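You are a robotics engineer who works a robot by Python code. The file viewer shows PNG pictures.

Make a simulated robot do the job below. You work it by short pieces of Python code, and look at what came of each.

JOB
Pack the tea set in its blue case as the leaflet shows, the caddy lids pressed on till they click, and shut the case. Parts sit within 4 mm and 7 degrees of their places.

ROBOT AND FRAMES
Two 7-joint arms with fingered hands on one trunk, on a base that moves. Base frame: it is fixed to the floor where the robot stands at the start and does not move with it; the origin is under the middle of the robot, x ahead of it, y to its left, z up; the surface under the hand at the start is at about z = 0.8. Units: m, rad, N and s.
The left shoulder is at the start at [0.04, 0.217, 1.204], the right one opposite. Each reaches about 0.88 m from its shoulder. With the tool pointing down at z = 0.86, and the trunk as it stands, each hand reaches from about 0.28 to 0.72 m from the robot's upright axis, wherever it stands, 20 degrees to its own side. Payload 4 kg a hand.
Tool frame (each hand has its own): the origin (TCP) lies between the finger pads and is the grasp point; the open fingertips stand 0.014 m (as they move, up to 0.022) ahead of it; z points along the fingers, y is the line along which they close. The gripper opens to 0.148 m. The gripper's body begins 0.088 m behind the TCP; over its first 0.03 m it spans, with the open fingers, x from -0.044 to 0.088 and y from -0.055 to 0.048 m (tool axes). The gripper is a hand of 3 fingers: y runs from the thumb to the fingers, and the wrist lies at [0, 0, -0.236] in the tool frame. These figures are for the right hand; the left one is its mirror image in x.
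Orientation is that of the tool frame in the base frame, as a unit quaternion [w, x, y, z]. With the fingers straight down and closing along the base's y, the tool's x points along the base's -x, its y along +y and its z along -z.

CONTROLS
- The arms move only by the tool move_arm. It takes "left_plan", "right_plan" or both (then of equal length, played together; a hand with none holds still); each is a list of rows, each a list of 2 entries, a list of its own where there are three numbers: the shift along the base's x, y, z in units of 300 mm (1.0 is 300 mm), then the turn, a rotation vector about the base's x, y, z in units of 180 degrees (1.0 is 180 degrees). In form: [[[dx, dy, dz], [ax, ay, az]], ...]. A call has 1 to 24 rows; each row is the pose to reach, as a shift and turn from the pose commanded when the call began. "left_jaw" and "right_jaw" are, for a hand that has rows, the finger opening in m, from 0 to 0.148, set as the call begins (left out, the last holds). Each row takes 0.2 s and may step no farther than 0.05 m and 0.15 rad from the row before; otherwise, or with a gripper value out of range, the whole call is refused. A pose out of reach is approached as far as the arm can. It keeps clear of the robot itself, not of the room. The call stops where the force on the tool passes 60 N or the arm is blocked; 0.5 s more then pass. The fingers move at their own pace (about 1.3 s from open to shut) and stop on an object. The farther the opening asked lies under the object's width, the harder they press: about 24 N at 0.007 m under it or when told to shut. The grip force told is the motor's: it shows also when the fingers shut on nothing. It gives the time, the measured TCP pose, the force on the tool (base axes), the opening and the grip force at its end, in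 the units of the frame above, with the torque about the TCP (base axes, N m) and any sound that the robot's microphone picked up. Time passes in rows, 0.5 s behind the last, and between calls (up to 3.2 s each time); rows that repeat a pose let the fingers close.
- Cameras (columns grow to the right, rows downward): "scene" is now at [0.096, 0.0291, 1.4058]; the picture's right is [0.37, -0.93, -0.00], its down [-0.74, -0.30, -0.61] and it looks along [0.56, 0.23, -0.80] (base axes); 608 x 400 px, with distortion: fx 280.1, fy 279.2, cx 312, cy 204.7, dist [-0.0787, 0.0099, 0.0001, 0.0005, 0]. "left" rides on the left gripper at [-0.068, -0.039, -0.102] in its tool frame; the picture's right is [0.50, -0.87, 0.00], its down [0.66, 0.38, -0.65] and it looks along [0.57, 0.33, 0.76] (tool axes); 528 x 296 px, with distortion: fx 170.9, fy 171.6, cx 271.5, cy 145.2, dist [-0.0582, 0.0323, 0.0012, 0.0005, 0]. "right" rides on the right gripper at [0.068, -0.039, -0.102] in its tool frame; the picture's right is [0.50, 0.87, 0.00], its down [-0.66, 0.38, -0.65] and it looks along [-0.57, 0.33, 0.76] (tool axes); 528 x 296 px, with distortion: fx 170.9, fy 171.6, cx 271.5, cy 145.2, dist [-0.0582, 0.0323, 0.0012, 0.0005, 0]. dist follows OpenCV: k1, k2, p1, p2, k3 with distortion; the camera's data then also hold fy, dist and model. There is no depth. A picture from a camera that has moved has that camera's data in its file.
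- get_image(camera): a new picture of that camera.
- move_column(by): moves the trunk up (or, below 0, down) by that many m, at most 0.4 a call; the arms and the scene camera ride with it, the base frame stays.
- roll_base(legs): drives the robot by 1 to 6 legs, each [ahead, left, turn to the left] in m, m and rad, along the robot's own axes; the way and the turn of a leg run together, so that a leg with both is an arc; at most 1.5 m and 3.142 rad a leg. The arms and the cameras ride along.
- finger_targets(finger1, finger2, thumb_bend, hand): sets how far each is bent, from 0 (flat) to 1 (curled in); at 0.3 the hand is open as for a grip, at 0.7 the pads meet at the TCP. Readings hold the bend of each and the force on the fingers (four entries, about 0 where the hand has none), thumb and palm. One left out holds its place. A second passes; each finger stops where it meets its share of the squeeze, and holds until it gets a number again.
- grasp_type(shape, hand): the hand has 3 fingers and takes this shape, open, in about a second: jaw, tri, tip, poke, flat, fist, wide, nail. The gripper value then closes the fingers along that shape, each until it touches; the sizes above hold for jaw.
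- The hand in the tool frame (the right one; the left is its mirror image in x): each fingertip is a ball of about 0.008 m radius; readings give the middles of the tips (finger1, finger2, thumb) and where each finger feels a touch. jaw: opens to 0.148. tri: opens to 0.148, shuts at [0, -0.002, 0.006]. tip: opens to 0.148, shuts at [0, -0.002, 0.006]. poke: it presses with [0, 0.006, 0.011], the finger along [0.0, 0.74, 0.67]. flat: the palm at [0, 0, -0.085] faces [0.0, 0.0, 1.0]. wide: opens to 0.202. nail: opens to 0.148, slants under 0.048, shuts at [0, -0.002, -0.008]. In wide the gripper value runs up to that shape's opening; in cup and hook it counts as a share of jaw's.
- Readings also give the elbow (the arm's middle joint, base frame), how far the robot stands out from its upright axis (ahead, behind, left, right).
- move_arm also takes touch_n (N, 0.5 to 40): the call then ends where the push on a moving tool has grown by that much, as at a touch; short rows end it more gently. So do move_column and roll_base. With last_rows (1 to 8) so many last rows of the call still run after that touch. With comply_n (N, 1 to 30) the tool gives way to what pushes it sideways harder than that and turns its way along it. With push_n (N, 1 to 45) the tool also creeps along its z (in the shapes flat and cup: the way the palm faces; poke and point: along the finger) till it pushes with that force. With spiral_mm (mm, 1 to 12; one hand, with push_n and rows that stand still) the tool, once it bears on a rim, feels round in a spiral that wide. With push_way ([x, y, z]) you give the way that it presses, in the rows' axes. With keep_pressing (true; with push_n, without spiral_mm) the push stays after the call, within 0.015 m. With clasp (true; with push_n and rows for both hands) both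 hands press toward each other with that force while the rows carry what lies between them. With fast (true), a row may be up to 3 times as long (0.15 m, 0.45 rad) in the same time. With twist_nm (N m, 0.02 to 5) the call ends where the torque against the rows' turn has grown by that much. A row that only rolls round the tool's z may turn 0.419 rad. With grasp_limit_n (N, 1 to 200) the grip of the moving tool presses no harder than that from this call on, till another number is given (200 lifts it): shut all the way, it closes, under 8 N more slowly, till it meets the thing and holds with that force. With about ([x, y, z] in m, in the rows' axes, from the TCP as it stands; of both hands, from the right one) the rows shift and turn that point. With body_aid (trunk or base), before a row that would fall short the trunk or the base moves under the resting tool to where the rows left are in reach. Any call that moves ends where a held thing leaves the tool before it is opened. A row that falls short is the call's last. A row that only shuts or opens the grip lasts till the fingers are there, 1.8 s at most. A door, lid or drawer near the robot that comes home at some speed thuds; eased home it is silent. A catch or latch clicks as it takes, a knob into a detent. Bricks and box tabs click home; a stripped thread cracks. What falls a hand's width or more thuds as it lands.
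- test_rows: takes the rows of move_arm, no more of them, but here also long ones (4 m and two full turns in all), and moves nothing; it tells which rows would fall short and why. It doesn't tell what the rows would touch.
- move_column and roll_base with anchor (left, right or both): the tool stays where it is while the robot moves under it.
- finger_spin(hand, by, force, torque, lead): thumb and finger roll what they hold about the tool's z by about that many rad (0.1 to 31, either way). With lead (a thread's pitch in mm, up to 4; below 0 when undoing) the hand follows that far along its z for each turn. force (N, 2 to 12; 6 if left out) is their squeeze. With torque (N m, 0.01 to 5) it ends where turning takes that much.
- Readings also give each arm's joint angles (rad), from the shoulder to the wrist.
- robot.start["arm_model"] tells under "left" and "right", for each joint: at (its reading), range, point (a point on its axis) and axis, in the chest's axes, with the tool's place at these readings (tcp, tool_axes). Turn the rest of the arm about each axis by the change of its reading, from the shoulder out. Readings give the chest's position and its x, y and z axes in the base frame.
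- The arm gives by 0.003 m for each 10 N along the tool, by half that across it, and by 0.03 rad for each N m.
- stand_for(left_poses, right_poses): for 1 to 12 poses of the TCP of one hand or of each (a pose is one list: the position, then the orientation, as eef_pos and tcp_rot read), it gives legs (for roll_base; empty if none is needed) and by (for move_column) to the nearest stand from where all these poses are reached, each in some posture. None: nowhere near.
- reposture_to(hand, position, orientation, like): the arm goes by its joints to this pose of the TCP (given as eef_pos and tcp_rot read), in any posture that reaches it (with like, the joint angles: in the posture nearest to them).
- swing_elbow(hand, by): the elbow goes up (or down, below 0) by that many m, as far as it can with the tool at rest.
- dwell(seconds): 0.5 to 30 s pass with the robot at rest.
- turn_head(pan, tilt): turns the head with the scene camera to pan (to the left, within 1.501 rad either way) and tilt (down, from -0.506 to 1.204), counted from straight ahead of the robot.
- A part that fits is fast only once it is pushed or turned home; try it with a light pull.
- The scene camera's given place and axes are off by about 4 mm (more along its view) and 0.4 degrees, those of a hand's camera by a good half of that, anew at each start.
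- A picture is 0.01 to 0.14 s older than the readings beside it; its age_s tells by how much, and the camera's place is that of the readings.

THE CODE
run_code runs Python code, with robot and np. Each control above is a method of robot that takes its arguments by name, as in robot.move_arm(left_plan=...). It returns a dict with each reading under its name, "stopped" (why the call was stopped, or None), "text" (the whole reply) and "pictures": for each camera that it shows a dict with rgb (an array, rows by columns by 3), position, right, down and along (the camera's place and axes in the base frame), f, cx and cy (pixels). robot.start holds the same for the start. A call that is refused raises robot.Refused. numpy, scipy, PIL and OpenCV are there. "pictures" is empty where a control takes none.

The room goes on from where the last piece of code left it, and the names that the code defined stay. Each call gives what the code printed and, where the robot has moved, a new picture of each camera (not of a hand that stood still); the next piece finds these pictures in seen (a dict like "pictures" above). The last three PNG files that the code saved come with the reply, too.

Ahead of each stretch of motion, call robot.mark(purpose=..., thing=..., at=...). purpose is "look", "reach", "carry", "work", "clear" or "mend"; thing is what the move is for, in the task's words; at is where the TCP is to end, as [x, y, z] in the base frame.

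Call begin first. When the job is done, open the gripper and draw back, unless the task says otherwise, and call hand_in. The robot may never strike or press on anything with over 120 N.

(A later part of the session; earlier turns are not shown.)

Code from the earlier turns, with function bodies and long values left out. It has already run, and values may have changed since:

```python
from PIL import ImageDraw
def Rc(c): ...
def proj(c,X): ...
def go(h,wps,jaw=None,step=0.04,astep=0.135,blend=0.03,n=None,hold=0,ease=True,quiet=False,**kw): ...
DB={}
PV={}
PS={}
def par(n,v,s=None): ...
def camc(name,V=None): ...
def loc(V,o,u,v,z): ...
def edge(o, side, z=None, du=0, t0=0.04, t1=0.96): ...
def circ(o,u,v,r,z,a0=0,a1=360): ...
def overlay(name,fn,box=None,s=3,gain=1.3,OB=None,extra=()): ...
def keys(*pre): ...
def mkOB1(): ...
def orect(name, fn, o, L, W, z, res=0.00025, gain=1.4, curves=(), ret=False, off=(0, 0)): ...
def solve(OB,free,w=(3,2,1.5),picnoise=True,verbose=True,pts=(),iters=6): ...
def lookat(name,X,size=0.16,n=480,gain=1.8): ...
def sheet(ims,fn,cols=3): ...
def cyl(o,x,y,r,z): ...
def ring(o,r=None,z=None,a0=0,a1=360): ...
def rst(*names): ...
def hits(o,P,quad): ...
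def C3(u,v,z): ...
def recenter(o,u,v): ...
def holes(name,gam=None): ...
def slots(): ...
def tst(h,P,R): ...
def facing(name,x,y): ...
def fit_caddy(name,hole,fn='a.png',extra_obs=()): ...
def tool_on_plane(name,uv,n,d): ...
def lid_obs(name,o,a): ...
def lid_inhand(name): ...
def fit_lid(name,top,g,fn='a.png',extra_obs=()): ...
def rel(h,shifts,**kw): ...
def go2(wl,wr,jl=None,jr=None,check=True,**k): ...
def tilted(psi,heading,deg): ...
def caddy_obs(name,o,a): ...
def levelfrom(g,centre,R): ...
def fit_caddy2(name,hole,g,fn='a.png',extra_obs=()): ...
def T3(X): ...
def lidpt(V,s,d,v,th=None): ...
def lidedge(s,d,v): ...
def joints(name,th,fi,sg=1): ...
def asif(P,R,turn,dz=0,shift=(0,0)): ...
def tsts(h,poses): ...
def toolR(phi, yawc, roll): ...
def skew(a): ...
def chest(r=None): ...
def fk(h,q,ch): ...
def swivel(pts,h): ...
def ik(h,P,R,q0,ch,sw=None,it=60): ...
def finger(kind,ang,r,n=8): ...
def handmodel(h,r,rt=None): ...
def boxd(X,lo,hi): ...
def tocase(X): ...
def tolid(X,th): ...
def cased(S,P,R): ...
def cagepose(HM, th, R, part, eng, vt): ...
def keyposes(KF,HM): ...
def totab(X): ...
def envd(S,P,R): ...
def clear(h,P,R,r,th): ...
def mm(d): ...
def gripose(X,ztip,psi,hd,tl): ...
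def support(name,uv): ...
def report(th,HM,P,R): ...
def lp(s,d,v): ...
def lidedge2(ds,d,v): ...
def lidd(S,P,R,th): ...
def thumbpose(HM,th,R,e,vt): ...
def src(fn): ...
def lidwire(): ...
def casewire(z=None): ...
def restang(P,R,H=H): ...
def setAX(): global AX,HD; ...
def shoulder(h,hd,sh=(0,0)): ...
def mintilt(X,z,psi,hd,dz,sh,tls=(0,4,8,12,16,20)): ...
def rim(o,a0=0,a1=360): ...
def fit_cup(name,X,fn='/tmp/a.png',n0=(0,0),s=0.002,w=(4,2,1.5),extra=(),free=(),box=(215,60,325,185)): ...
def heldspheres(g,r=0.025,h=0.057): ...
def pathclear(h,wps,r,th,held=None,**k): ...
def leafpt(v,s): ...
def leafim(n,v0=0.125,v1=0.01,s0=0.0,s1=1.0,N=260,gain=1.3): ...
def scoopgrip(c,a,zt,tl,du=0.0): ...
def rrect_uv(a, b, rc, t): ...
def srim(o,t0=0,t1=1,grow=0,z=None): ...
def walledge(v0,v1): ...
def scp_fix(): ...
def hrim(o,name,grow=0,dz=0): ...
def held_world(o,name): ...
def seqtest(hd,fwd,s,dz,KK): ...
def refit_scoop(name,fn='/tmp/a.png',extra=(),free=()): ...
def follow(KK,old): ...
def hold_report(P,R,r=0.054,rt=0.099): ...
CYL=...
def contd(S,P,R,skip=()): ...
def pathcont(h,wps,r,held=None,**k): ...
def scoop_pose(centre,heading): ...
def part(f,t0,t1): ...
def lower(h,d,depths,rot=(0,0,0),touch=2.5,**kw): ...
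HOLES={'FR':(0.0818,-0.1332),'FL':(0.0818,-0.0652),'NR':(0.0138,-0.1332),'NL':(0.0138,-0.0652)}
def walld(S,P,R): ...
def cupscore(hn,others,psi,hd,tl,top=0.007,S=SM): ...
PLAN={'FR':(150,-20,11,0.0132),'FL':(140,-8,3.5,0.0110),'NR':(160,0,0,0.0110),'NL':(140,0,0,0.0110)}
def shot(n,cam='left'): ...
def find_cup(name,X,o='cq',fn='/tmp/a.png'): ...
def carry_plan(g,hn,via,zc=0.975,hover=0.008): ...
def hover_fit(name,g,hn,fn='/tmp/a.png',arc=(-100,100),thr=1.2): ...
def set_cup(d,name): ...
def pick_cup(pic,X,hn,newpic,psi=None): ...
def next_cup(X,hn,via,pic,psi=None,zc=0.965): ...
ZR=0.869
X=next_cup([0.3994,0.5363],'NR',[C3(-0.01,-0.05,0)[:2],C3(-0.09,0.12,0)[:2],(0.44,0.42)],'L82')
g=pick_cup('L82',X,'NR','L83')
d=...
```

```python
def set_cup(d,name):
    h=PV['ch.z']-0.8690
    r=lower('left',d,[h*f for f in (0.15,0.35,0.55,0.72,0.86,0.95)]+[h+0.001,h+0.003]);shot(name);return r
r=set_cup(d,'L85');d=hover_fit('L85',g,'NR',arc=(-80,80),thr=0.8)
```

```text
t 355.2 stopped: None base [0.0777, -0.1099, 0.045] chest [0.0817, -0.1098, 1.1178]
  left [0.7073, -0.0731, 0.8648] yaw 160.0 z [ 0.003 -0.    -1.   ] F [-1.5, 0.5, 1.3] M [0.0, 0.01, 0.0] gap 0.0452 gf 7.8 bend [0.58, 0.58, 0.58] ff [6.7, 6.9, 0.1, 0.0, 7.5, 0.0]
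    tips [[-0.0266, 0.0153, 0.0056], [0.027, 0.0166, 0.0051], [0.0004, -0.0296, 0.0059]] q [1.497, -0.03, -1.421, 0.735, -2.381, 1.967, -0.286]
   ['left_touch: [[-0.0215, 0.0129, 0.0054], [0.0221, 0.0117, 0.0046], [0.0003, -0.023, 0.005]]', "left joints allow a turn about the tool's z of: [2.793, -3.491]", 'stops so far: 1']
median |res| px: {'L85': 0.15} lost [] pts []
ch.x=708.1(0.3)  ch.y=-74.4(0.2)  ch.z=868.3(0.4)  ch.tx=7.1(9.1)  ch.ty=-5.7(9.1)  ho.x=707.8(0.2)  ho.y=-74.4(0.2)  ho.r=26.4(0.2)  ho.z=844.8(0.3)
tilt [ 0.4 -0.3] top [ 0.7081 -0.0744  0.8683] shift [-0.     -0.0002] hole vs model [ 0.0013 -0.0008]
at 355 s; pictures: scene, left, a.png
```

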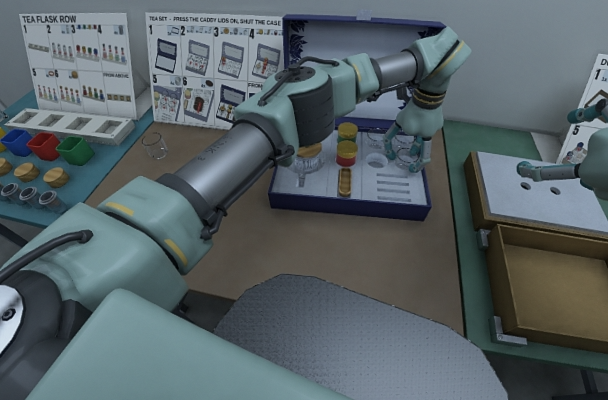

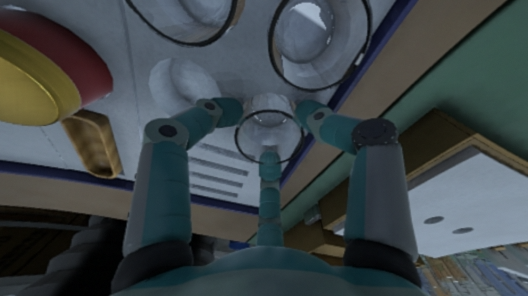

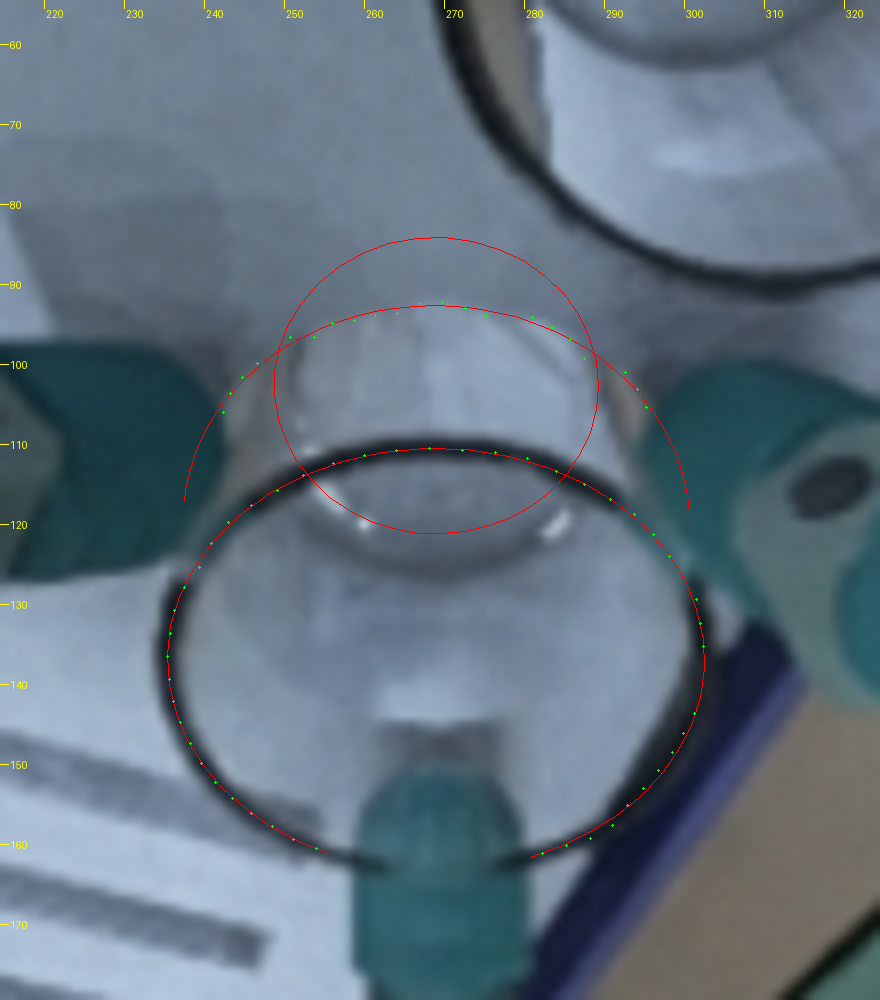

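```python
X=next_cup([0.5122,0.5509],'NL',[C3(-0.03,-0.09,0)[:2],C3(-0.07,0.12,0)[:2],(0.52,0.42)],'L86')
```

```text
{'lid': 61, 'case': 11, 'wall': 182, 'leaf': 130, 'tab': 59} {'green': 70, 'red': 57, 'pot': 66, 'knob': 55, 'handle': 71, 'FR': 11, 'FL': 31}
22 rows: every row is in reach
left fingertips at the last pose, as now bent (base frame): [[0.519, 0.581, 0.894], [0.483, 0.54, 0.895], [0.536, 0.531, 0.894]]
t 356.3 stopped: None base [0.0777, -0.1099, 0.045] chest [0.0821, -0.1098, 1.1177]
  left [0.7079, -0.0725, 0.8633] yaw 160.0 z [ 0.003 -0.    -1.   ] F [0.1, 0.8, 0.6] M [-0.02, -0.03, 0.04] gap 0.0566 gf 0.0 bend [0.55, 0.55, 0.55] ff [0.0, 0.1, 0.0, 0.0, 0.0, 0.1]
    tips [[-0.031, 0.0178, 0.0061], [0.0316, 0.0176, 0.0055], [0.0004, -0.0359, 0.0063]] q [1.494, -0.03, -1.421, 0.735, -2.381, 1.965, -0.286]
   ['left_mean force: [-0.29, 0.62, 1.37]', 'right_mean force: [-0.08, -0.16, 0.01]', "left joints allow a turn about the tool's z of: [2.793, -3.491]", 'stops so far: 1']
t 361.9 stopped: None base [0.0777, -0.1099, 0.045] chest [0.081, -0.1071, 1.1125]
  left [0.5127, 0.5496, 0.9012] yaw 139.9 z [-0.004 -0.006 -1.   ] F [0.5, 0.7, 0.1] M [0.03, 0.02, -0.04] gap 0.0567 gf 0.2 bend [0.55, 0.55, 0.55] ff [0.0, 0.0, 0.1, 0.0, 0.0, 0.1]
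    tips [[-0.031, 0.0178, 0.0061], [0.0316, 0.0176, 0.0055], [-0.0002, -0.0373, 0.0067]] q [1.688, 1.201, -1.665, 0.981, -2.183, 1.963, -1.613]
   ["left joints allow a turn about the tool's z of: [1.396, -4.887]", 'stops so far: 1']
median |res| px: {'L86': 0.14} lost [] pts []
cq.x=511.0(0.8)  cq.y=548.3(0.8)  cup.R=24.5(0.1)  cup.z=855.7(0.6)
at 362 s; pictures: scene, left, a.png
```

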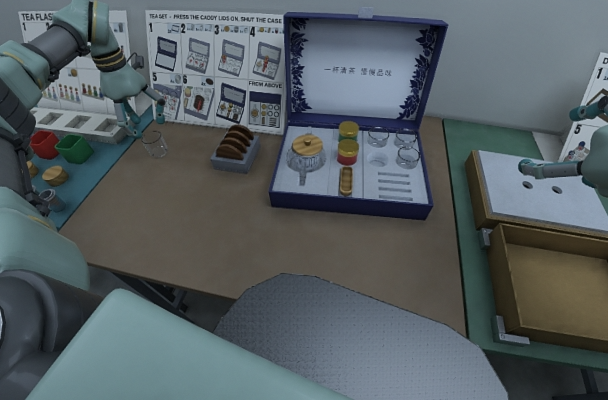

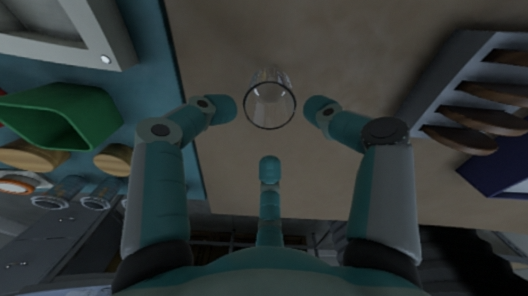

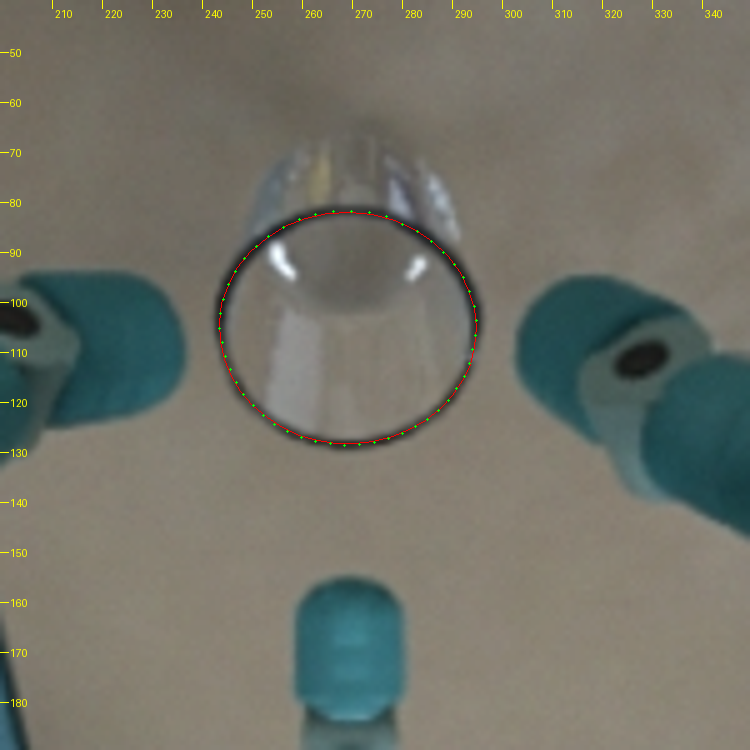

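```python
CYL['NR']=(*HOLES['NR'],0.0255,ZR)
g=pick_cup('L86',X,'NL','L87')
if g is not None:
    wps,ok=carry_plan(g,'NL',[(0.51,0.42),C3(-0.08,0.08,0)[:2],C3(-0.04,-0.045,0)[:2]],zc=0.98)
    if ok and np.hypot(PV['ch.tx'],PV['ch.ty'])<0.05 and min(pathcont('left',wps,0.031,heldspheres(g)).values())>4:
        robot.mark(purpose='carry',thing='cup',at=[float(x) for x in wps[-1][0]-[0,0,0.04]])
        r=go('left',wps)
        d=hover_fit(shot('L88'),g,'NL')
```

```text
t 365.0 stopped: None base [0.0777, -0.1099, 0.045] chest [0.081, -0.107, 1.1125]
  left [0.5118, 0.5493, 0.853] yaw 139.9 z [ 0.     0.004 -1.   ] F [-0.2, -0.3, 0.0] M [0.01, -0.02, 0.01] gap 0.0465 gf 7.7 bend [0.58, 0.58, 0.57] ff [7.7, 7.4, 0.0, 0.1, 7.1, 0.0]
    tips [[-0.0262, 0.0161, 0.0061], [0.0263, 0.0148, 0.0063], [-0.0003, -0.0308, 0.0059]] q [1.553, 1.215, -1.623, 1.012, -2.115, 1.817, -1.52]
   ['left_mean force: [-0.24, -0.11, 0.15]', 'left_touch: [[-0.0224, 0.0124, 0.005], [0.0202, 0.0117, 0.005], [-0.0004, -0.0262, 0.0046]]', 'right_mean force: [0.05, -0.1, -0.01]', "left joints allow a turn about the tool's z of: [1.396, -4.712]", 'stops so far: 1']
median |res| px: {'L87': 0.09} lost [] pts []
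ch.x=511.1(0.7)  ch.y=548.6(0.7)  ch.z=856.2(0.8)  ch.tx=7.7(12.1)  ch.ty=-6.3(11.7)
tilt 0.6 deg foot [0.5106 0.549  0.7995]
(array([ 0.0006, -0.0009, -0.0042]), array([-0.0017, -0.0055, -1.    ]))
{'lid': 76, 'case': 46, 'wall': 181, 'leaf': 110, 'tab': 48, 'hlid': 86, 'hcase': -5, 'hwall': 254, 'hleaf': 104} {'green': 33, 'red': 22, 'pot': 37, 'knob': 51, 'handle': 34, 'FR': 43, 'FL': 17, 'NR': 17}
21 rows: every row is in reach
left fingertips at the last pose, as now bent (base frame): [[0.69, 0.022, 0.9], [0.656, -0.018, 0.9], [0.708, -0.028, 0.9]]
t 370.5 stopped: None base [0.0777, -0.1099, 0.045] chest [0.0822, -0.109, 1.1114]
  left [0.6836, -0.0074, 0.9056] yaw 139.9 z [-0.002  0.008 -1.   ] F [-0.8, -0.5, -0.7] M [0.02, 0.02, 0.0] gap 0.0463 gf 7.9 bend [0.58, 0.58, 0.57] ff [8.2, 6.6, 0.0, 0.0, 6.9, 0.0]
    tips [[-0.0262, 0.0161, 0.0061], [0.0253, 0.0152, 0.0062], [-0.0003, -0.0308, 0.0059]] q [1.595, 0.209, -1.499, 1.079, -2.269, 2.028, -0.555]
   ['left_touch: [[-0.0214, 0.0135, 0.0053], [0.0204, 0.0131, 0.005], [-0.0011, -0.0254, 0.0049]]', "left joints allow a turn about the tool's z of: [2.443, -3.84]", 'stops so far: 1']
median |res| px: {'L88': 0.11} lost [] pts []
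ch.x=683.6(0.3)  ch.y=-9.0(0.1)  ch.z=908.9(0.4)  ch.tx=5.9(9.3)  ch.ty=-9.7(8.7)  ho.x=684.1(0.2)  ho.y=-11.4(0.2)  ho.r=26.3(0.2)  ho.z=844.8(0.3)
tilt [ 0.3 -0.6] top [ 0.6836 -0.009   0.9089] shift [ 0.0007 -0.0027] hole vs model [-0.0007 -0.0023]
at 370 s; pictures: scene, left, a.png
```

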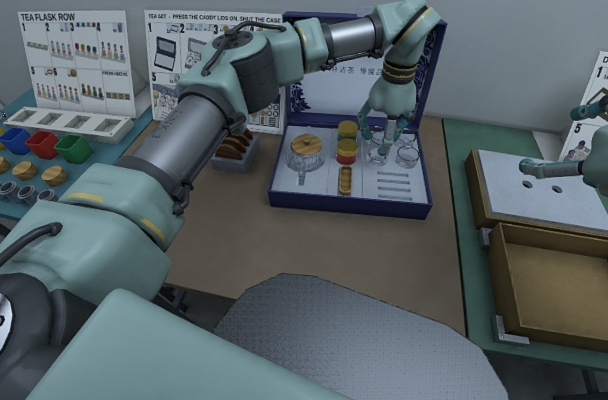

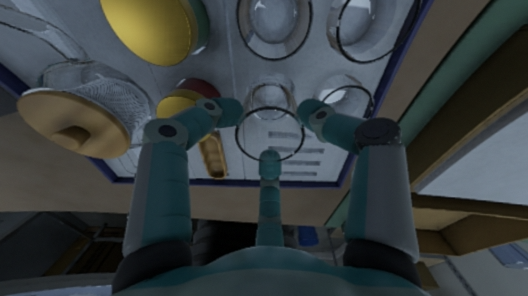

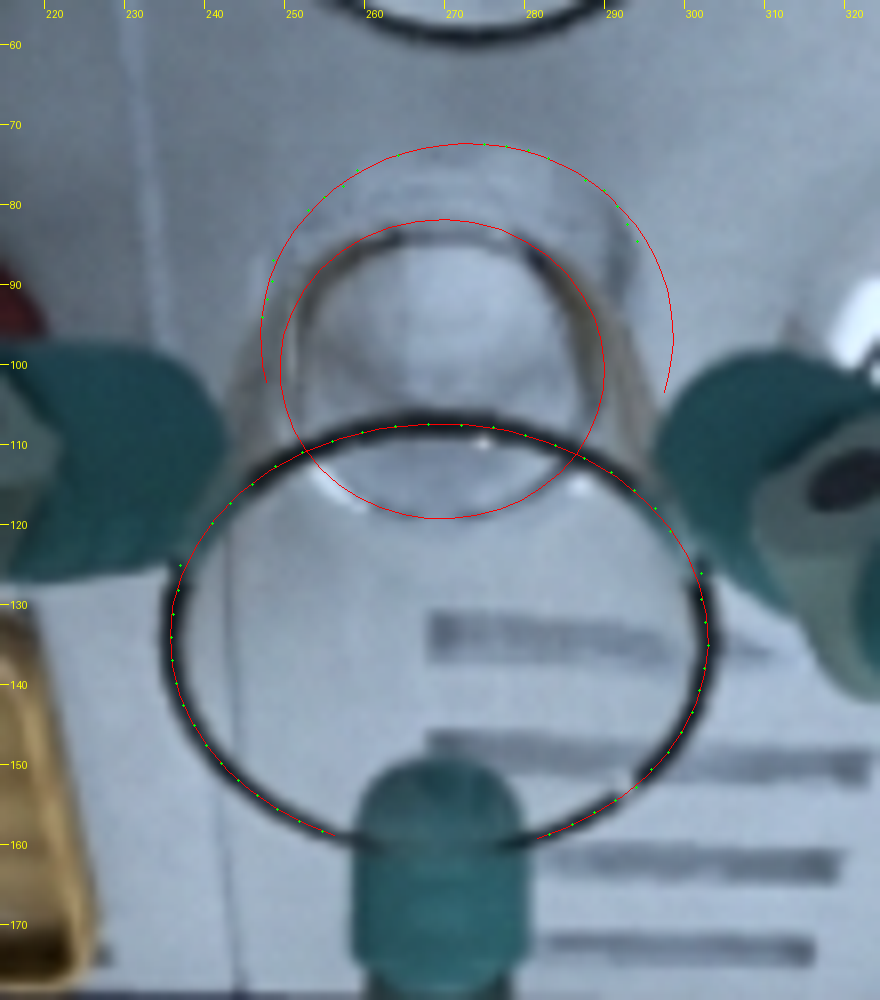

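```python
def cslot(i,side,t0=0.05,t1=0.95,z=0.8448):
    def f(V,t):
        t=t0+(t1-t0)*t;u=-(0.0342+0.023*i);s=1 if side[1]=='+' else -1
        if side[0]=='u': return loc(V,'k3',np.full(len(t),u+s*V['cs.w']),(2*t-1)*V['cs.l'],z)
        return loc(V,'k3',u+(2*t-1)*V['cs.w'],np.full(len(t),s*V['cs.l']),z)
    return f
def k3_reset(s=0.002):
    X=C3(0,-0.0992,0);par('k3.x',X[0],s);par('k3.y',X[1],s);par('k3.a',PV['case.a'],0.006);par('cs.w',0.0048,0.0002);par('cs.l',0.0365,0.0003)
k3_reset();rst('L88')
OB=[('L88',cslot(i,'u+',0.3 if i else 0.62,0.95 if i==0 else 0.7),dict(thr=2)) for i in range(4)]+[('L88',cslot(i,'u-',0.3 if i else 0.62,0.95 if i==0 else 0.7),dict(thr=2)) for i in range(4)]+[('L88',cslot(0,'v+',0.2,0.8),dict(thr=2))]+[('L88',cslot(i,'v-',0.2,0.8),dict(thr=2)) for i in (1,2,3)]
solve(OB,keys('k3','cs'),w=(3,2,1.2),picnoise=False)
print('NL by slots',loc(PV,'k3',0.0138,0.034,0)[0])
obs=[]
for hn in ('FL','FR','NR'):
    X=loc(PV,'k3',HOLES[hn][0],HOLES[hn][1]+0.0992,0)[0];cyl('c'+hn,X[0],X[1],0.0245,0.8688);PS['c'+hn+'.r']=(0.0245,0.0002)
    PS['c'+hn+'.z']=(0.8688,0.001);obs.append(('L88',ring('c'+hn),dict(mode='dark',thr=3)))
solve(OB+obs,keys('k3','cs','cFL','cFR','cNR'),w=(4,2,1.2),picnoise=False)
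for hn in ('FL','FR','NR'): print(hn,np.round(np.array([PV['c'+hn+'.x'],PV['c'+hn+'.y']])-loc(PV,'k3',HOLES[hn][0],HOLES[hn][1]+0.0992,0)[0][:2],4))
overlay('L88','/tmp/a.png',(220,0,430,200),5,1.6,extra=[circ('k3',u,v+0.0992,0.0264,0.8448) for u,v in HOLES.values()])
```

```text
median |res| px: {'L88': 0.12} lost [] pts []
k3.x=683.0(0.1)  k3.y=-45.6(0.2)  k3.a=17.81(0.17)  cs.w=4.5(0.1)  cs.l=36.3(0.1)
NL by slots [ 0.6857 -0.009   0.    ]
median |res| px: {'L88': 0.11} lost [] pts []
k3.x=683.0(0.1)  k3.y=-45.6(0.2)  k3.a=17.81(0.17)  cs.w=4.5(0.1)  cs.l=36.3(0.1)  cFL.x=748.1(0.2)  cFL.y=11.4(0.1)  cFL.r=24.3(0.1)  cFL.z=868.1(0.8)  cFR.x=770.2(0.1)  cFR.y=-52.7(0.4)  cFR.r=24.5(0.1)  cFR.z=868.6(0.8)  cNR.x=705.6(0.3)  cNR.y=-73.4(0.5)  cNR.r=24.4(0.2)  cNR.z=868.3(0.9)
FL [-0.0024 -0.0003]
FR [-0.0011  0.0003]
NR [-0.0009  0.0004]
at 370 s; pictures: a.png
```

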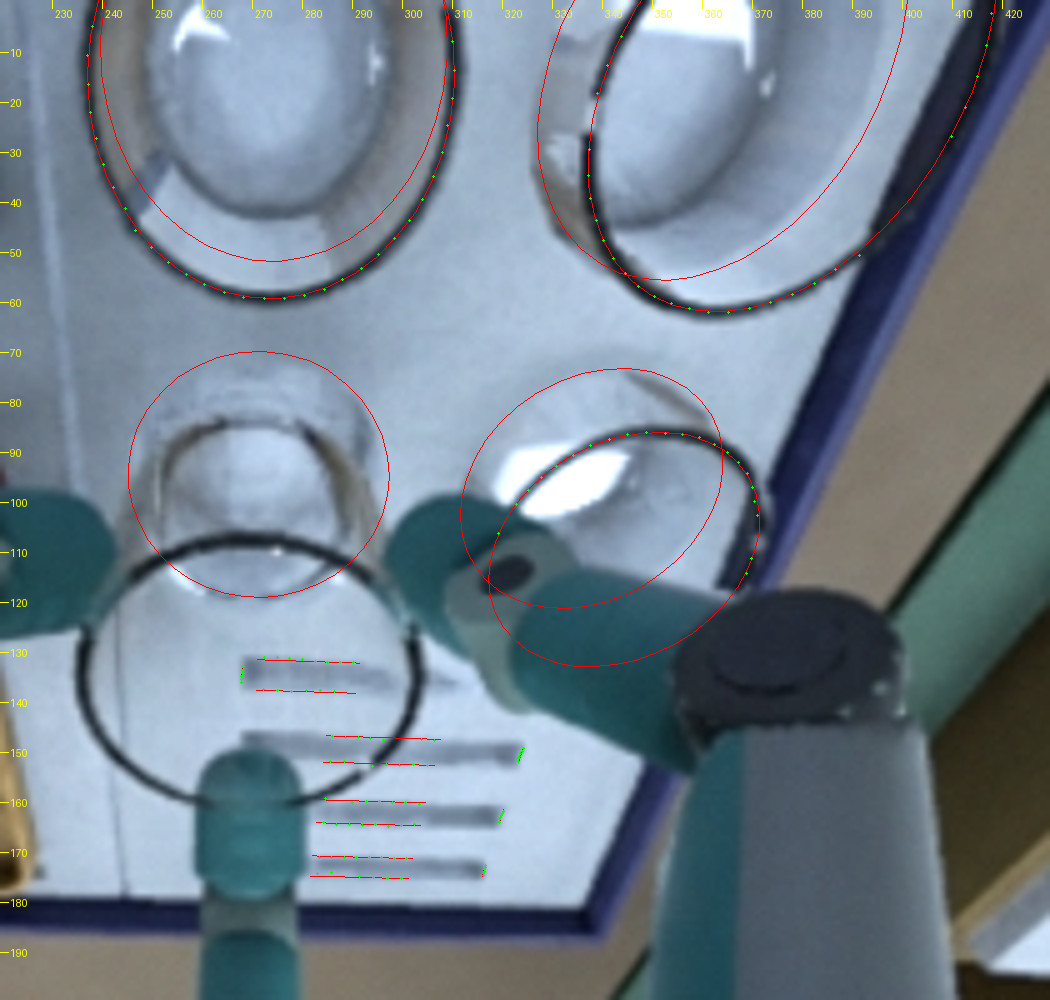

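```python
r=set_cup((0.0014,-0.0008),'L89');d=hover_fit('L89',g,'NL',arc=(-80,80),thr=0.8)
```

```text
t 373.3 stopped: stopped in row 8 (left hand): the force on the tool changed by as much as was asked; the commanded pose now lies on the row's line, as far along as the tool got base [0.0777, -0.1099, 0.045] chest [0.0819, -0.1091, 1.1114]
  left [0.6851, -0.0096, 0.8646] yaw 139.9 z [-0.002  0.008 -1.   ] F [0.2, -0.1, 2.3] M [0.03, 0.04, 0.01] gap 0.046 gf 7.7 bend [0.57, 0.59, 0.57] ff [7.9, 6.8, 0.0, 0.1, 7.9, 0.0]
    tips [[-0.0272, 0.0146, 0.0064], [0.0253, 0.0152, 0.0062], [-0.0003, -0.0308, 0.0059]] q [1.527, 0.204, -1.503, 1.068, -2.283, 1.957, -0.524]
   ['left_touch: [[-0.0224, 0.0132, 0.0059], [0.0202, 0.013, 0.0053], [-0.0007, -0.026, 0.0057]]', "left joints allow a turn about the tool's z of: [2.618, -3.84]", 'stops so far: 1', "stopped in row 8 (left hand): the force on the tool changed by as much as was asked; the commanded pose now lies on the row's line, as far along as the tool got"]
median |res| px: {'L89': 0.12} lost [] pts []
ch.x=685.9(0.3)  ch.y=-9.3(0.1)  ch.z=868.9(0.4)  ch.tx=9.7(9.3)  ch.ty=-1.3(9.2)  ho.x=685.1(0.3)  ho.y=-9.7(0.2)  ho.r=26.3(0.2)  ho.z=844.8(0.3)
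tilt [ 0.6 -0.1] top [ 0.6859 -0.0093  0.8689] shift [-0.0005 -0.0005] hole vs model [ 0.0002 -0.0006]
at 373 s; pictures: scene, left, a.png
```

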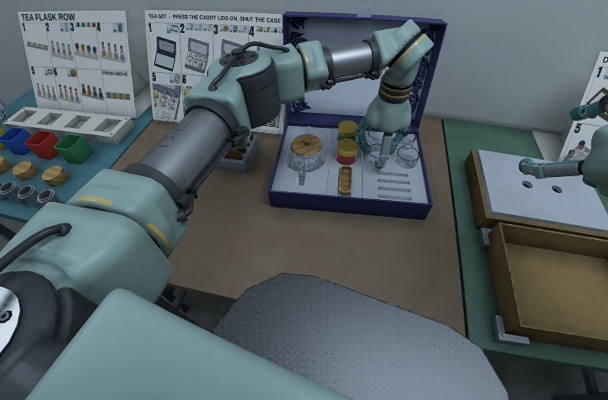

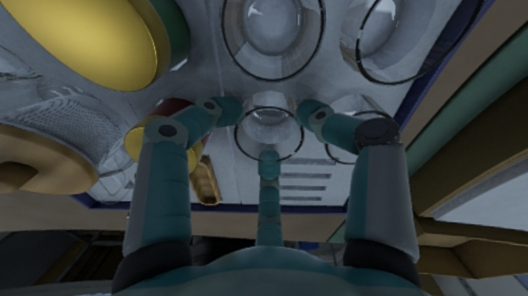

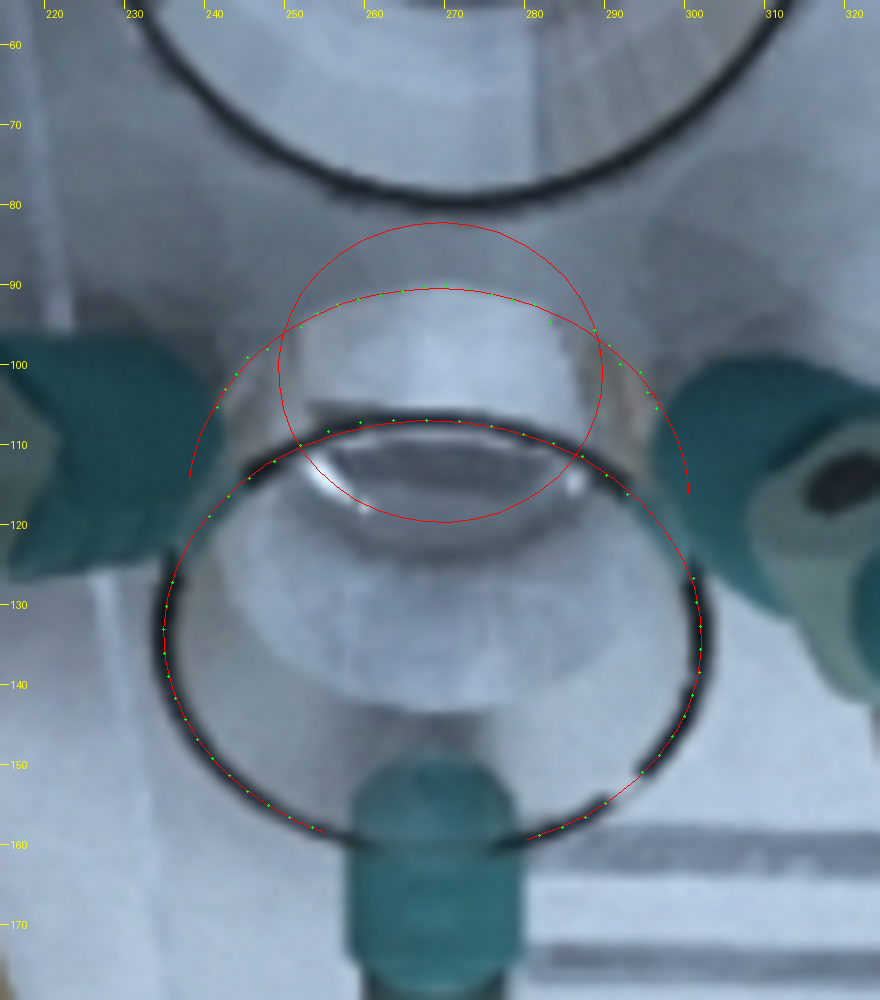

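```python
shot('S46','scene')
X0=np.array([0.585,0.335,0.84]);res=[]
for n in DB:
    c=camc(n);q=(X0[None]-c['position'])@Rc(c)
    if q[0,2]>0.03 and np.hypot(q[0,0],q[0,1])<1.7*q[0,2]:
        uv=proj(c,X0[None])[0];H,W=c['rgb'].shape[:2]
        if 0<uv[0]<W and 0<uv[1]<(H if n[0]=='S' else 235): res.append((round(float(np.linalg.norm(q)/c['f']*1e3),2),n))
res.sort();print(res[:30])
names=[n for _,n in res[:15]]+['L59','S46','S43','L57','L86']
sheet([lookat(n,X0,0.17,330,1.9) for n in names],'/tmp/a.png',5)
```

```text
[(1.13, 'L53'), (1.23, 'L52'), (1.26, 'L47'), (1.33, 'L46'), (1.33, 'L62'), (1.34, 'L65'), (1.51, 'L70'), (1.52, 'L69'), (1.67, 'L21'), (1.68, 'L42'), (1.69, 'L86'), (1.77, 'L20'), (1.79, 'L22'), (1.79, 'L23'), (1.79, 'L41'), (1.95, 'L3'), (2.04, 'L7'), (2.05, 'L5'), (2.14, 'L2'), (2.15, 'L4'), (2.16, 'R27'), (2.16, 'R28'), (2.18, 'L8'), (2.19, 'L6'), (2.26, 'R26'), (2.68, 'S46'), (2.69, 'L1'), (2.87, 'S15'), (2.87, 'S16'), (2.87, 'S17')]
at 373 s; pictures: a.png
```

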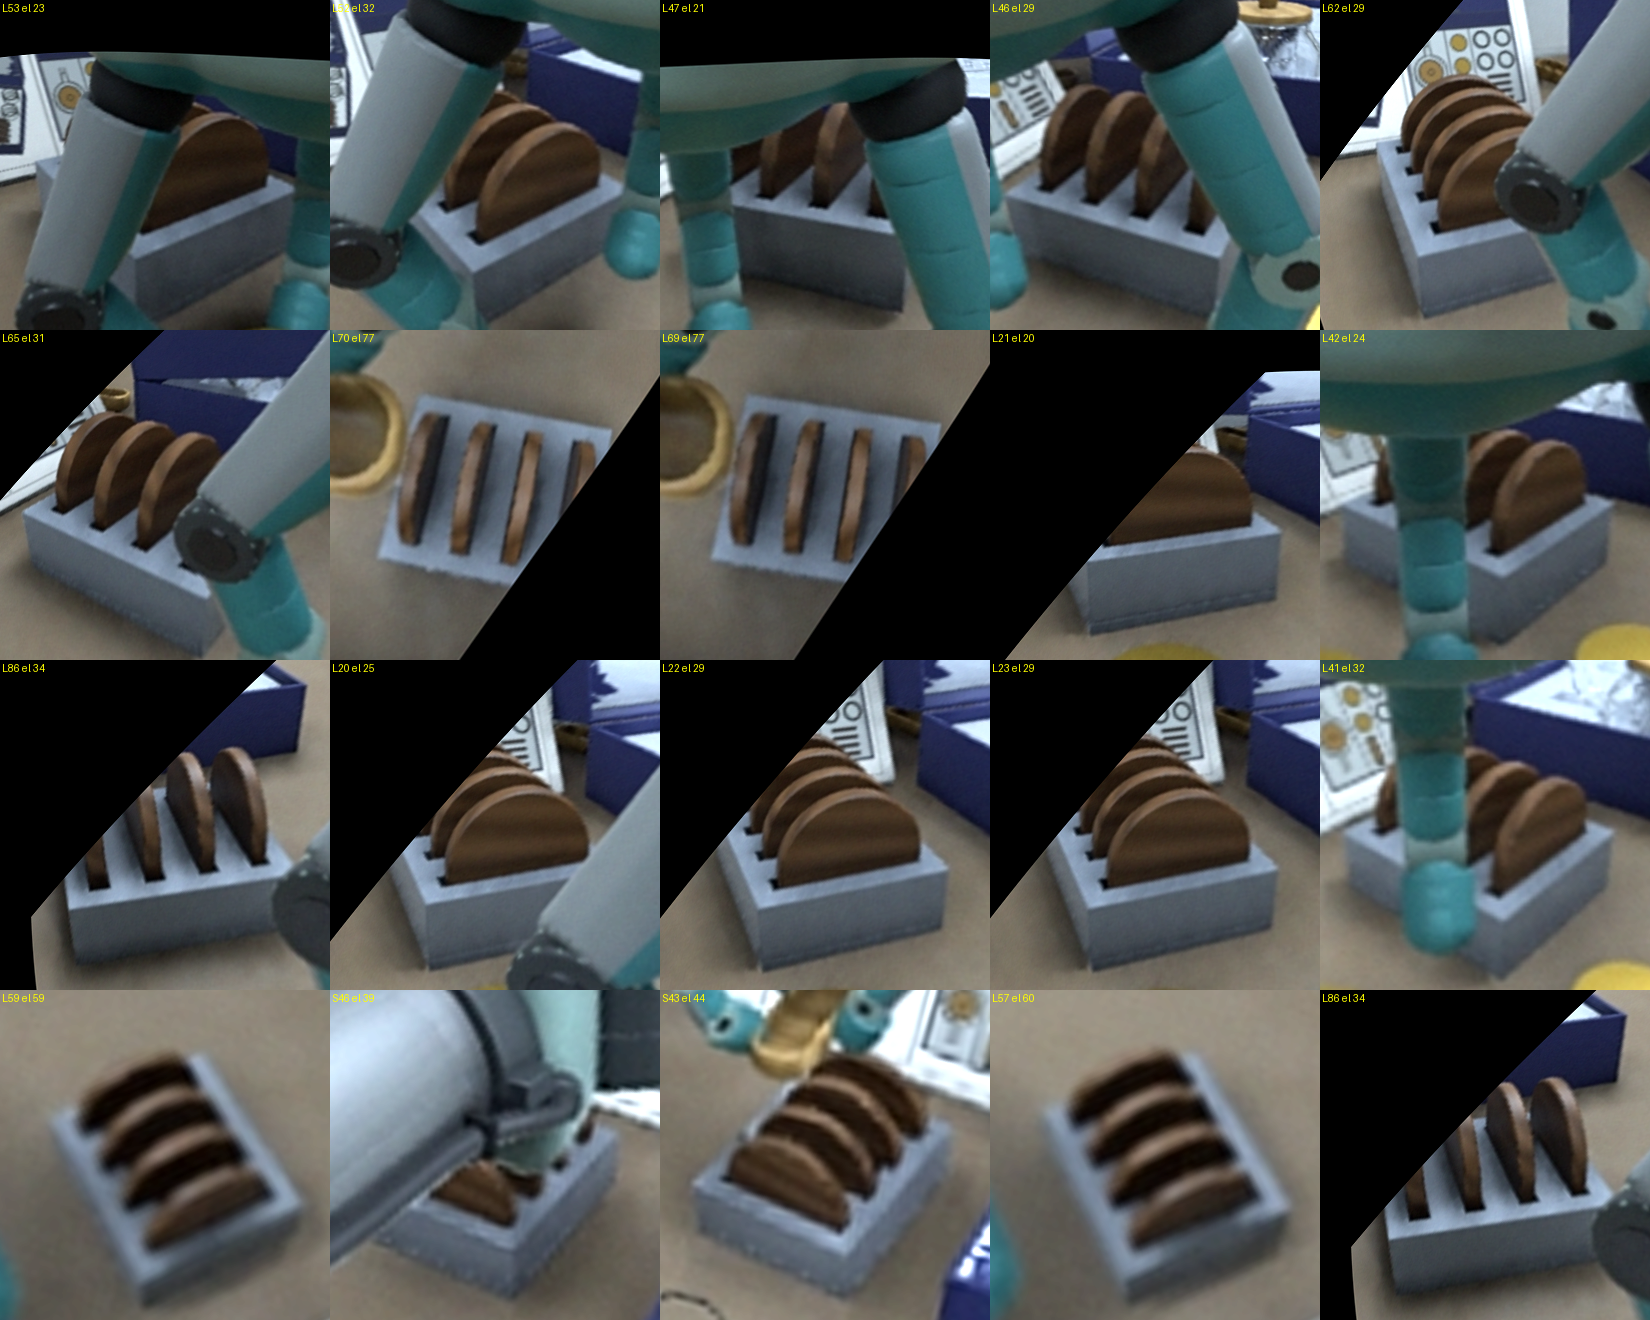

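```python
par('rk.x',0.59,0.01);par('rk.y',0.335,0.01);par('rk.a',np.radians(12.7),0.1);par('rk.L',0.105,0.01);par('rk.W',0.085,0.01);par('rk.z',0.834,0.005)
names=['L69','L59','L65','L86','L22','L46','S43','L62']
ims=[]
for n in names:
    im=orect(n,None,'rk',0.16,0.14,0.834,0.0004,1.9,curves=[edge('rk',s,t0=0,t1=1) for s in ('u+','u-','v+','v-')]);ImageDraw.Draw(im).text((30,15),n,fill=(255,0,0));ims.append(im)
sheet(ims,'/tmp/a.png',4)
```

```text
at 373 s; pictures: a.png
```

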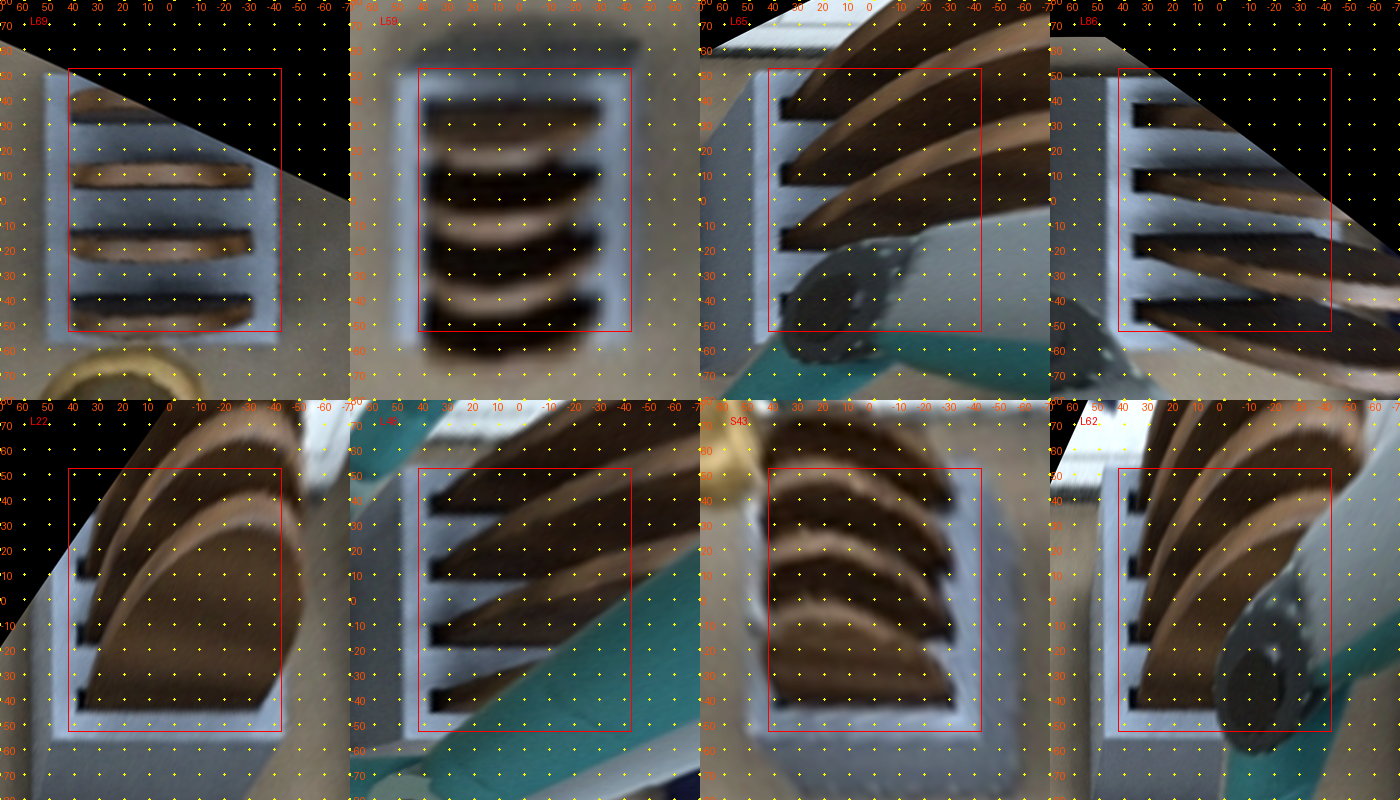

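```python
X=loc(PV,'rk',-0.003,0.004,0)[0]
par('rk.x',X[0],0.005);par('rk.y',X[1],0.005);par('rk.a',np.radians(12.7),0.03);par('rk.L',0.109,0.004);par('rk.W',0.092,0.004);par('rk.z',0.836,0.004)
rst('L69','L65','L86','L22','L46','L62')
OB=[('L69',edge('rk','v+',t0=0.05,t1=0.9),dict(thr=3)),('L69',edge('rk','v-',t0=0.05,t1=0.55),dict(thr=3)),('L69',edge('rk','u-',t0=0.02,t1=0.12),dict(thr=3)),('L69',edge('rk','u-',t0=0.88,t1=0.98),dict(thr=3)),
    ('L86',edge('rk','v+',t0=0.2,t1=0.95),dict(thr=3)),('L86',edge('rk','u+',t0=0.8,t1=0.97),dict(thr=3)),('L22',edge('rk','u-',t0=0.05,t1=0.95),dict(thr=3)),('L22',edge('rk','v+',t0=0.05,t1=0.5),dict(thr=3)),
    ('L65',edge('rk','v+',t0=0.45,t1=0.95),dict(thr=3)),('L46',edge('rk','v+',t0=0.05,t1=0.95),dict(thr=3)),('L62',edge('rk','u-',t0=0.55,t1=0.95),dict(thr=3)),('L62',edge('rk','v+',t0=0.05,t1=0.9),dict(thr=3))]
solve(OB,keys('rk'),w=(4,2,1.5))
par('co.R',0.034,0.003);par('co.T',0.007,0.002);par('co.z',0.838,0.005)
for i in range(4): par(f'co.u{i}',-0.039+0.026*i,0.001);par(f'co.v{i}',0,0.0015)
def disc(i,face,a0=0,a1=180):
    def f(V,t):
        a=np.radians(a0+(a1-a0)*t);return loc(V,'rk',V[f'co.u{i}']+face*V['co.T']/2+0*a,V[f'co.v{i}']+V['co.R']*np.cos(a),V['co.z']+V['co.R']*np.sin(a))
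    return f
def showdiscs(names,fn,size=0.13,n=520,cols=3,idx=range(4),X=None):
    ims=[];t=np.linspace(0,1,40)
    for n_ in names:
        im=lookat(n_,loc(PV,'rk',0,0,0.845)[0] if X is None else X,size,n,2.0);d=ImageDraw.Draw(im)
        for i in idx:
            for fc,col in ((-1,(255,0,0)),(1,(0,255,0))):
                for x,y in im.fmap(disc(i,fc)(PV,t)): d.ellipse([x-.7,y-.7,x+.7,y+.7],fill=col)
        for s in ('u+','u-','v+','v-'):
            for x,y in im.fmap(edge('rk',s,t0=0,t1=1)(PV,t)): d.point([x,y],fill=(255,255,0))
        ims.append(im)
    sheet(ims,fn,cols)
showdiscs(['L22','L65','L86','L69','L62','L52'],'/tmp/a.png')
```

```text
median |res| px: {'L22': 0.08, 'L46': 0.07, 'L62': 0.07, 'L65': 0.05, 'L69': 0.09, 'L86': 0.04} lost [] pts []
rk.x=585.3(0.5)  rk.y=338.0(0.4)  rk.a=12.78(0.09)  rk.L=106.3(1.0)  rk.W=91.6(0.3)  rk.z=835.8(0.5)
at 373 s; pictures: a.png
```

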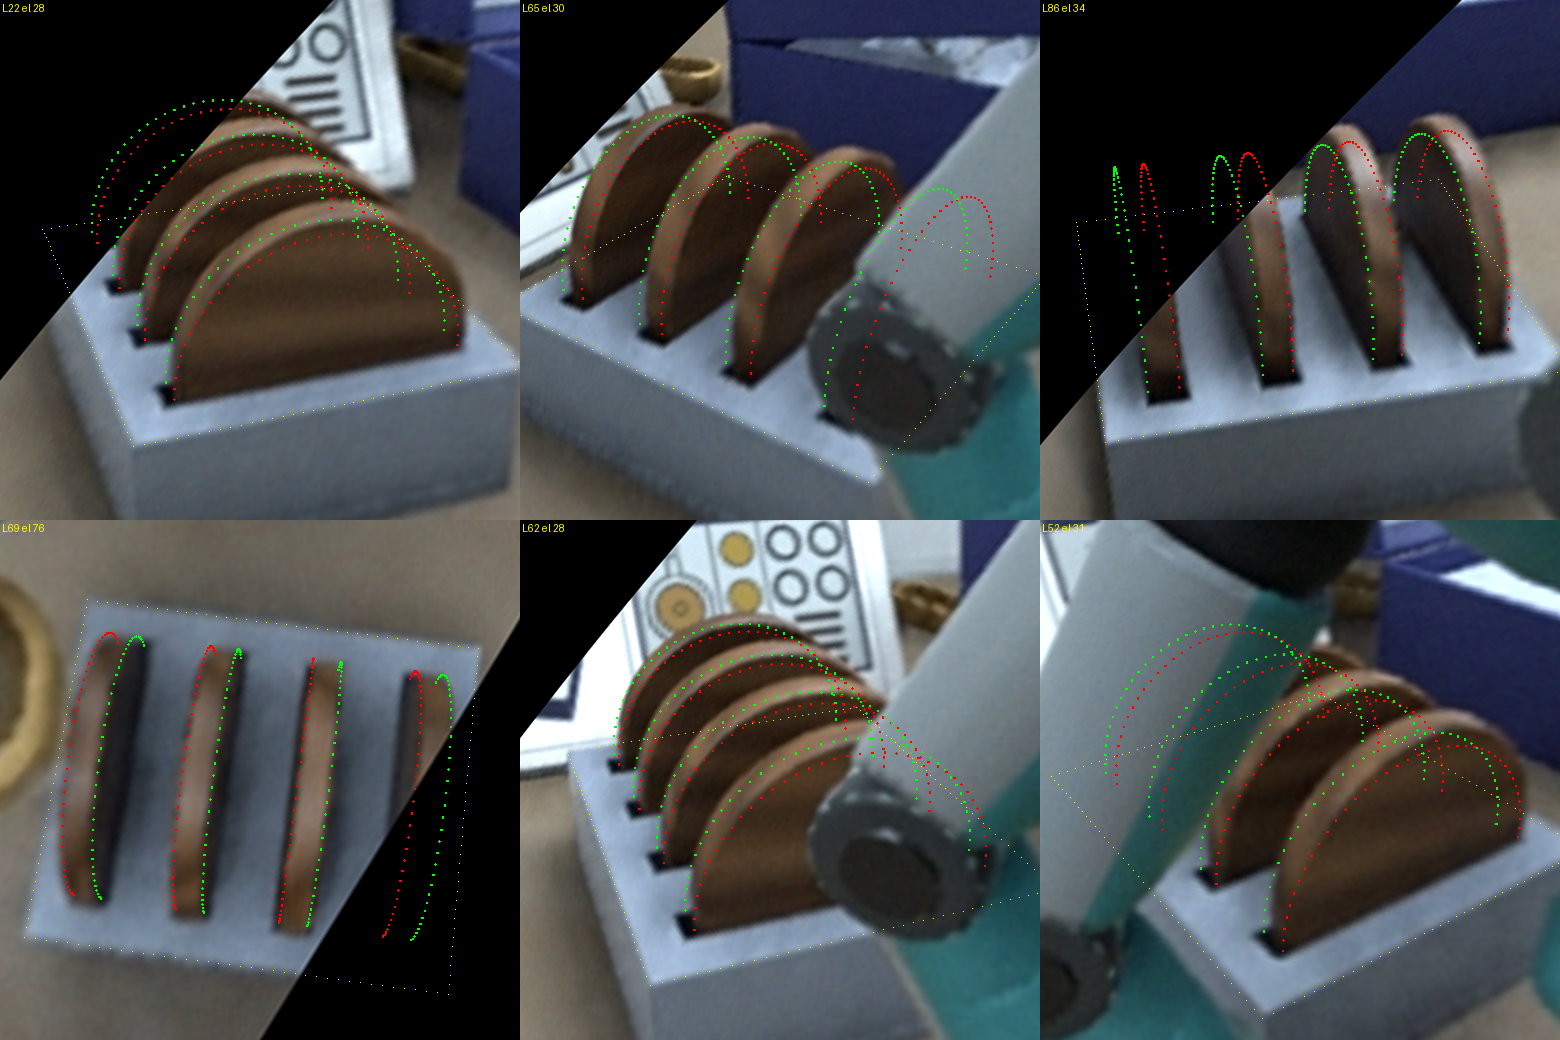

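```python
par('co.z',0.842,0.004);par('co.R',0.0345,0.003)
th=dict(thr=2.0)
OBd=[('L22',disc(0,1,15,95),th),('L22',disc(1,1,15,90),th),('L22',disc(2,1,15,70),th),('L22',disc(0,-1,150,185),th),('L22',disc(0,-1,20,80),th),
     ('L65',disc(1,1,10,80),th),('L65',disc(2,1,10,80),th),('L65',disc(3,1,10,95),th),('L65',disc(1,-1,10,70),th),('L65',disc(2,-1,10,70),th),('L65',disc(3,-1,10,70),th),
     ('L86',disc(0,-1,5,100),th),('L86',disc(0,1,125,175),th),('L86',disc(1,1,125,175),th),('L86',disc(1,-1,5,70),th),('L86',disc(0,1,10,70),th),('L86',disc(1,1,10,70),th),('L86',disc(2,1,10,50),th),('L86',disc(2,-1,10,50),th),
     ('L62',disc(3,1,10,90),th),('L62',disc(0,1,15,80),th),('L52',disc(0,1,15,95),th),('L52',disc(0,-1,135,180),th),
     ('L69',disc(2,1,20,160),th),('L69',disc(2,-1,20,160),th),('L69',disc(1,-1,20,160),th),('L69',disc(0,-1,20,160),th)]
solve(OB+OBd,keys('rk','co'),w=(3,2,1.2))
showdiscs(['L22','L65','L86','L69','L62','L52'],'/tmp/a.png')
```

```text
median |res| px: {'L22': 0.16, 'L46': 0.04, 'L52': 0.15, 'L62': 0.11, 'L65': 0.2, 'L69': 0.18, 'L86': 0.16} lost [(14, 'L22')] pts []
rk.x=585.3(0.4)  rk.y=338.0(0.4)  rk.a=12.89(0.07)  rk.L=107.2(0.3)  rk.W=91.2(0.3)  rk.z=836.1(0.4)  co.R=34.1(0.1)  co.T=7.4(0.1)  co.z=841.7(0.4)  co.u0=-39.0(0.1)  co.v0=-1.6(0.2)  co.u1=-13.0(0.1)  co.v1=-1.6(0.2)  co.u2=12.5(0.1)  co.v2=-1.8(0.2)  co.u3=40.5(0.2)  co.v3=-2.1(0.2)
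at 373 s; pictures: a.png
```

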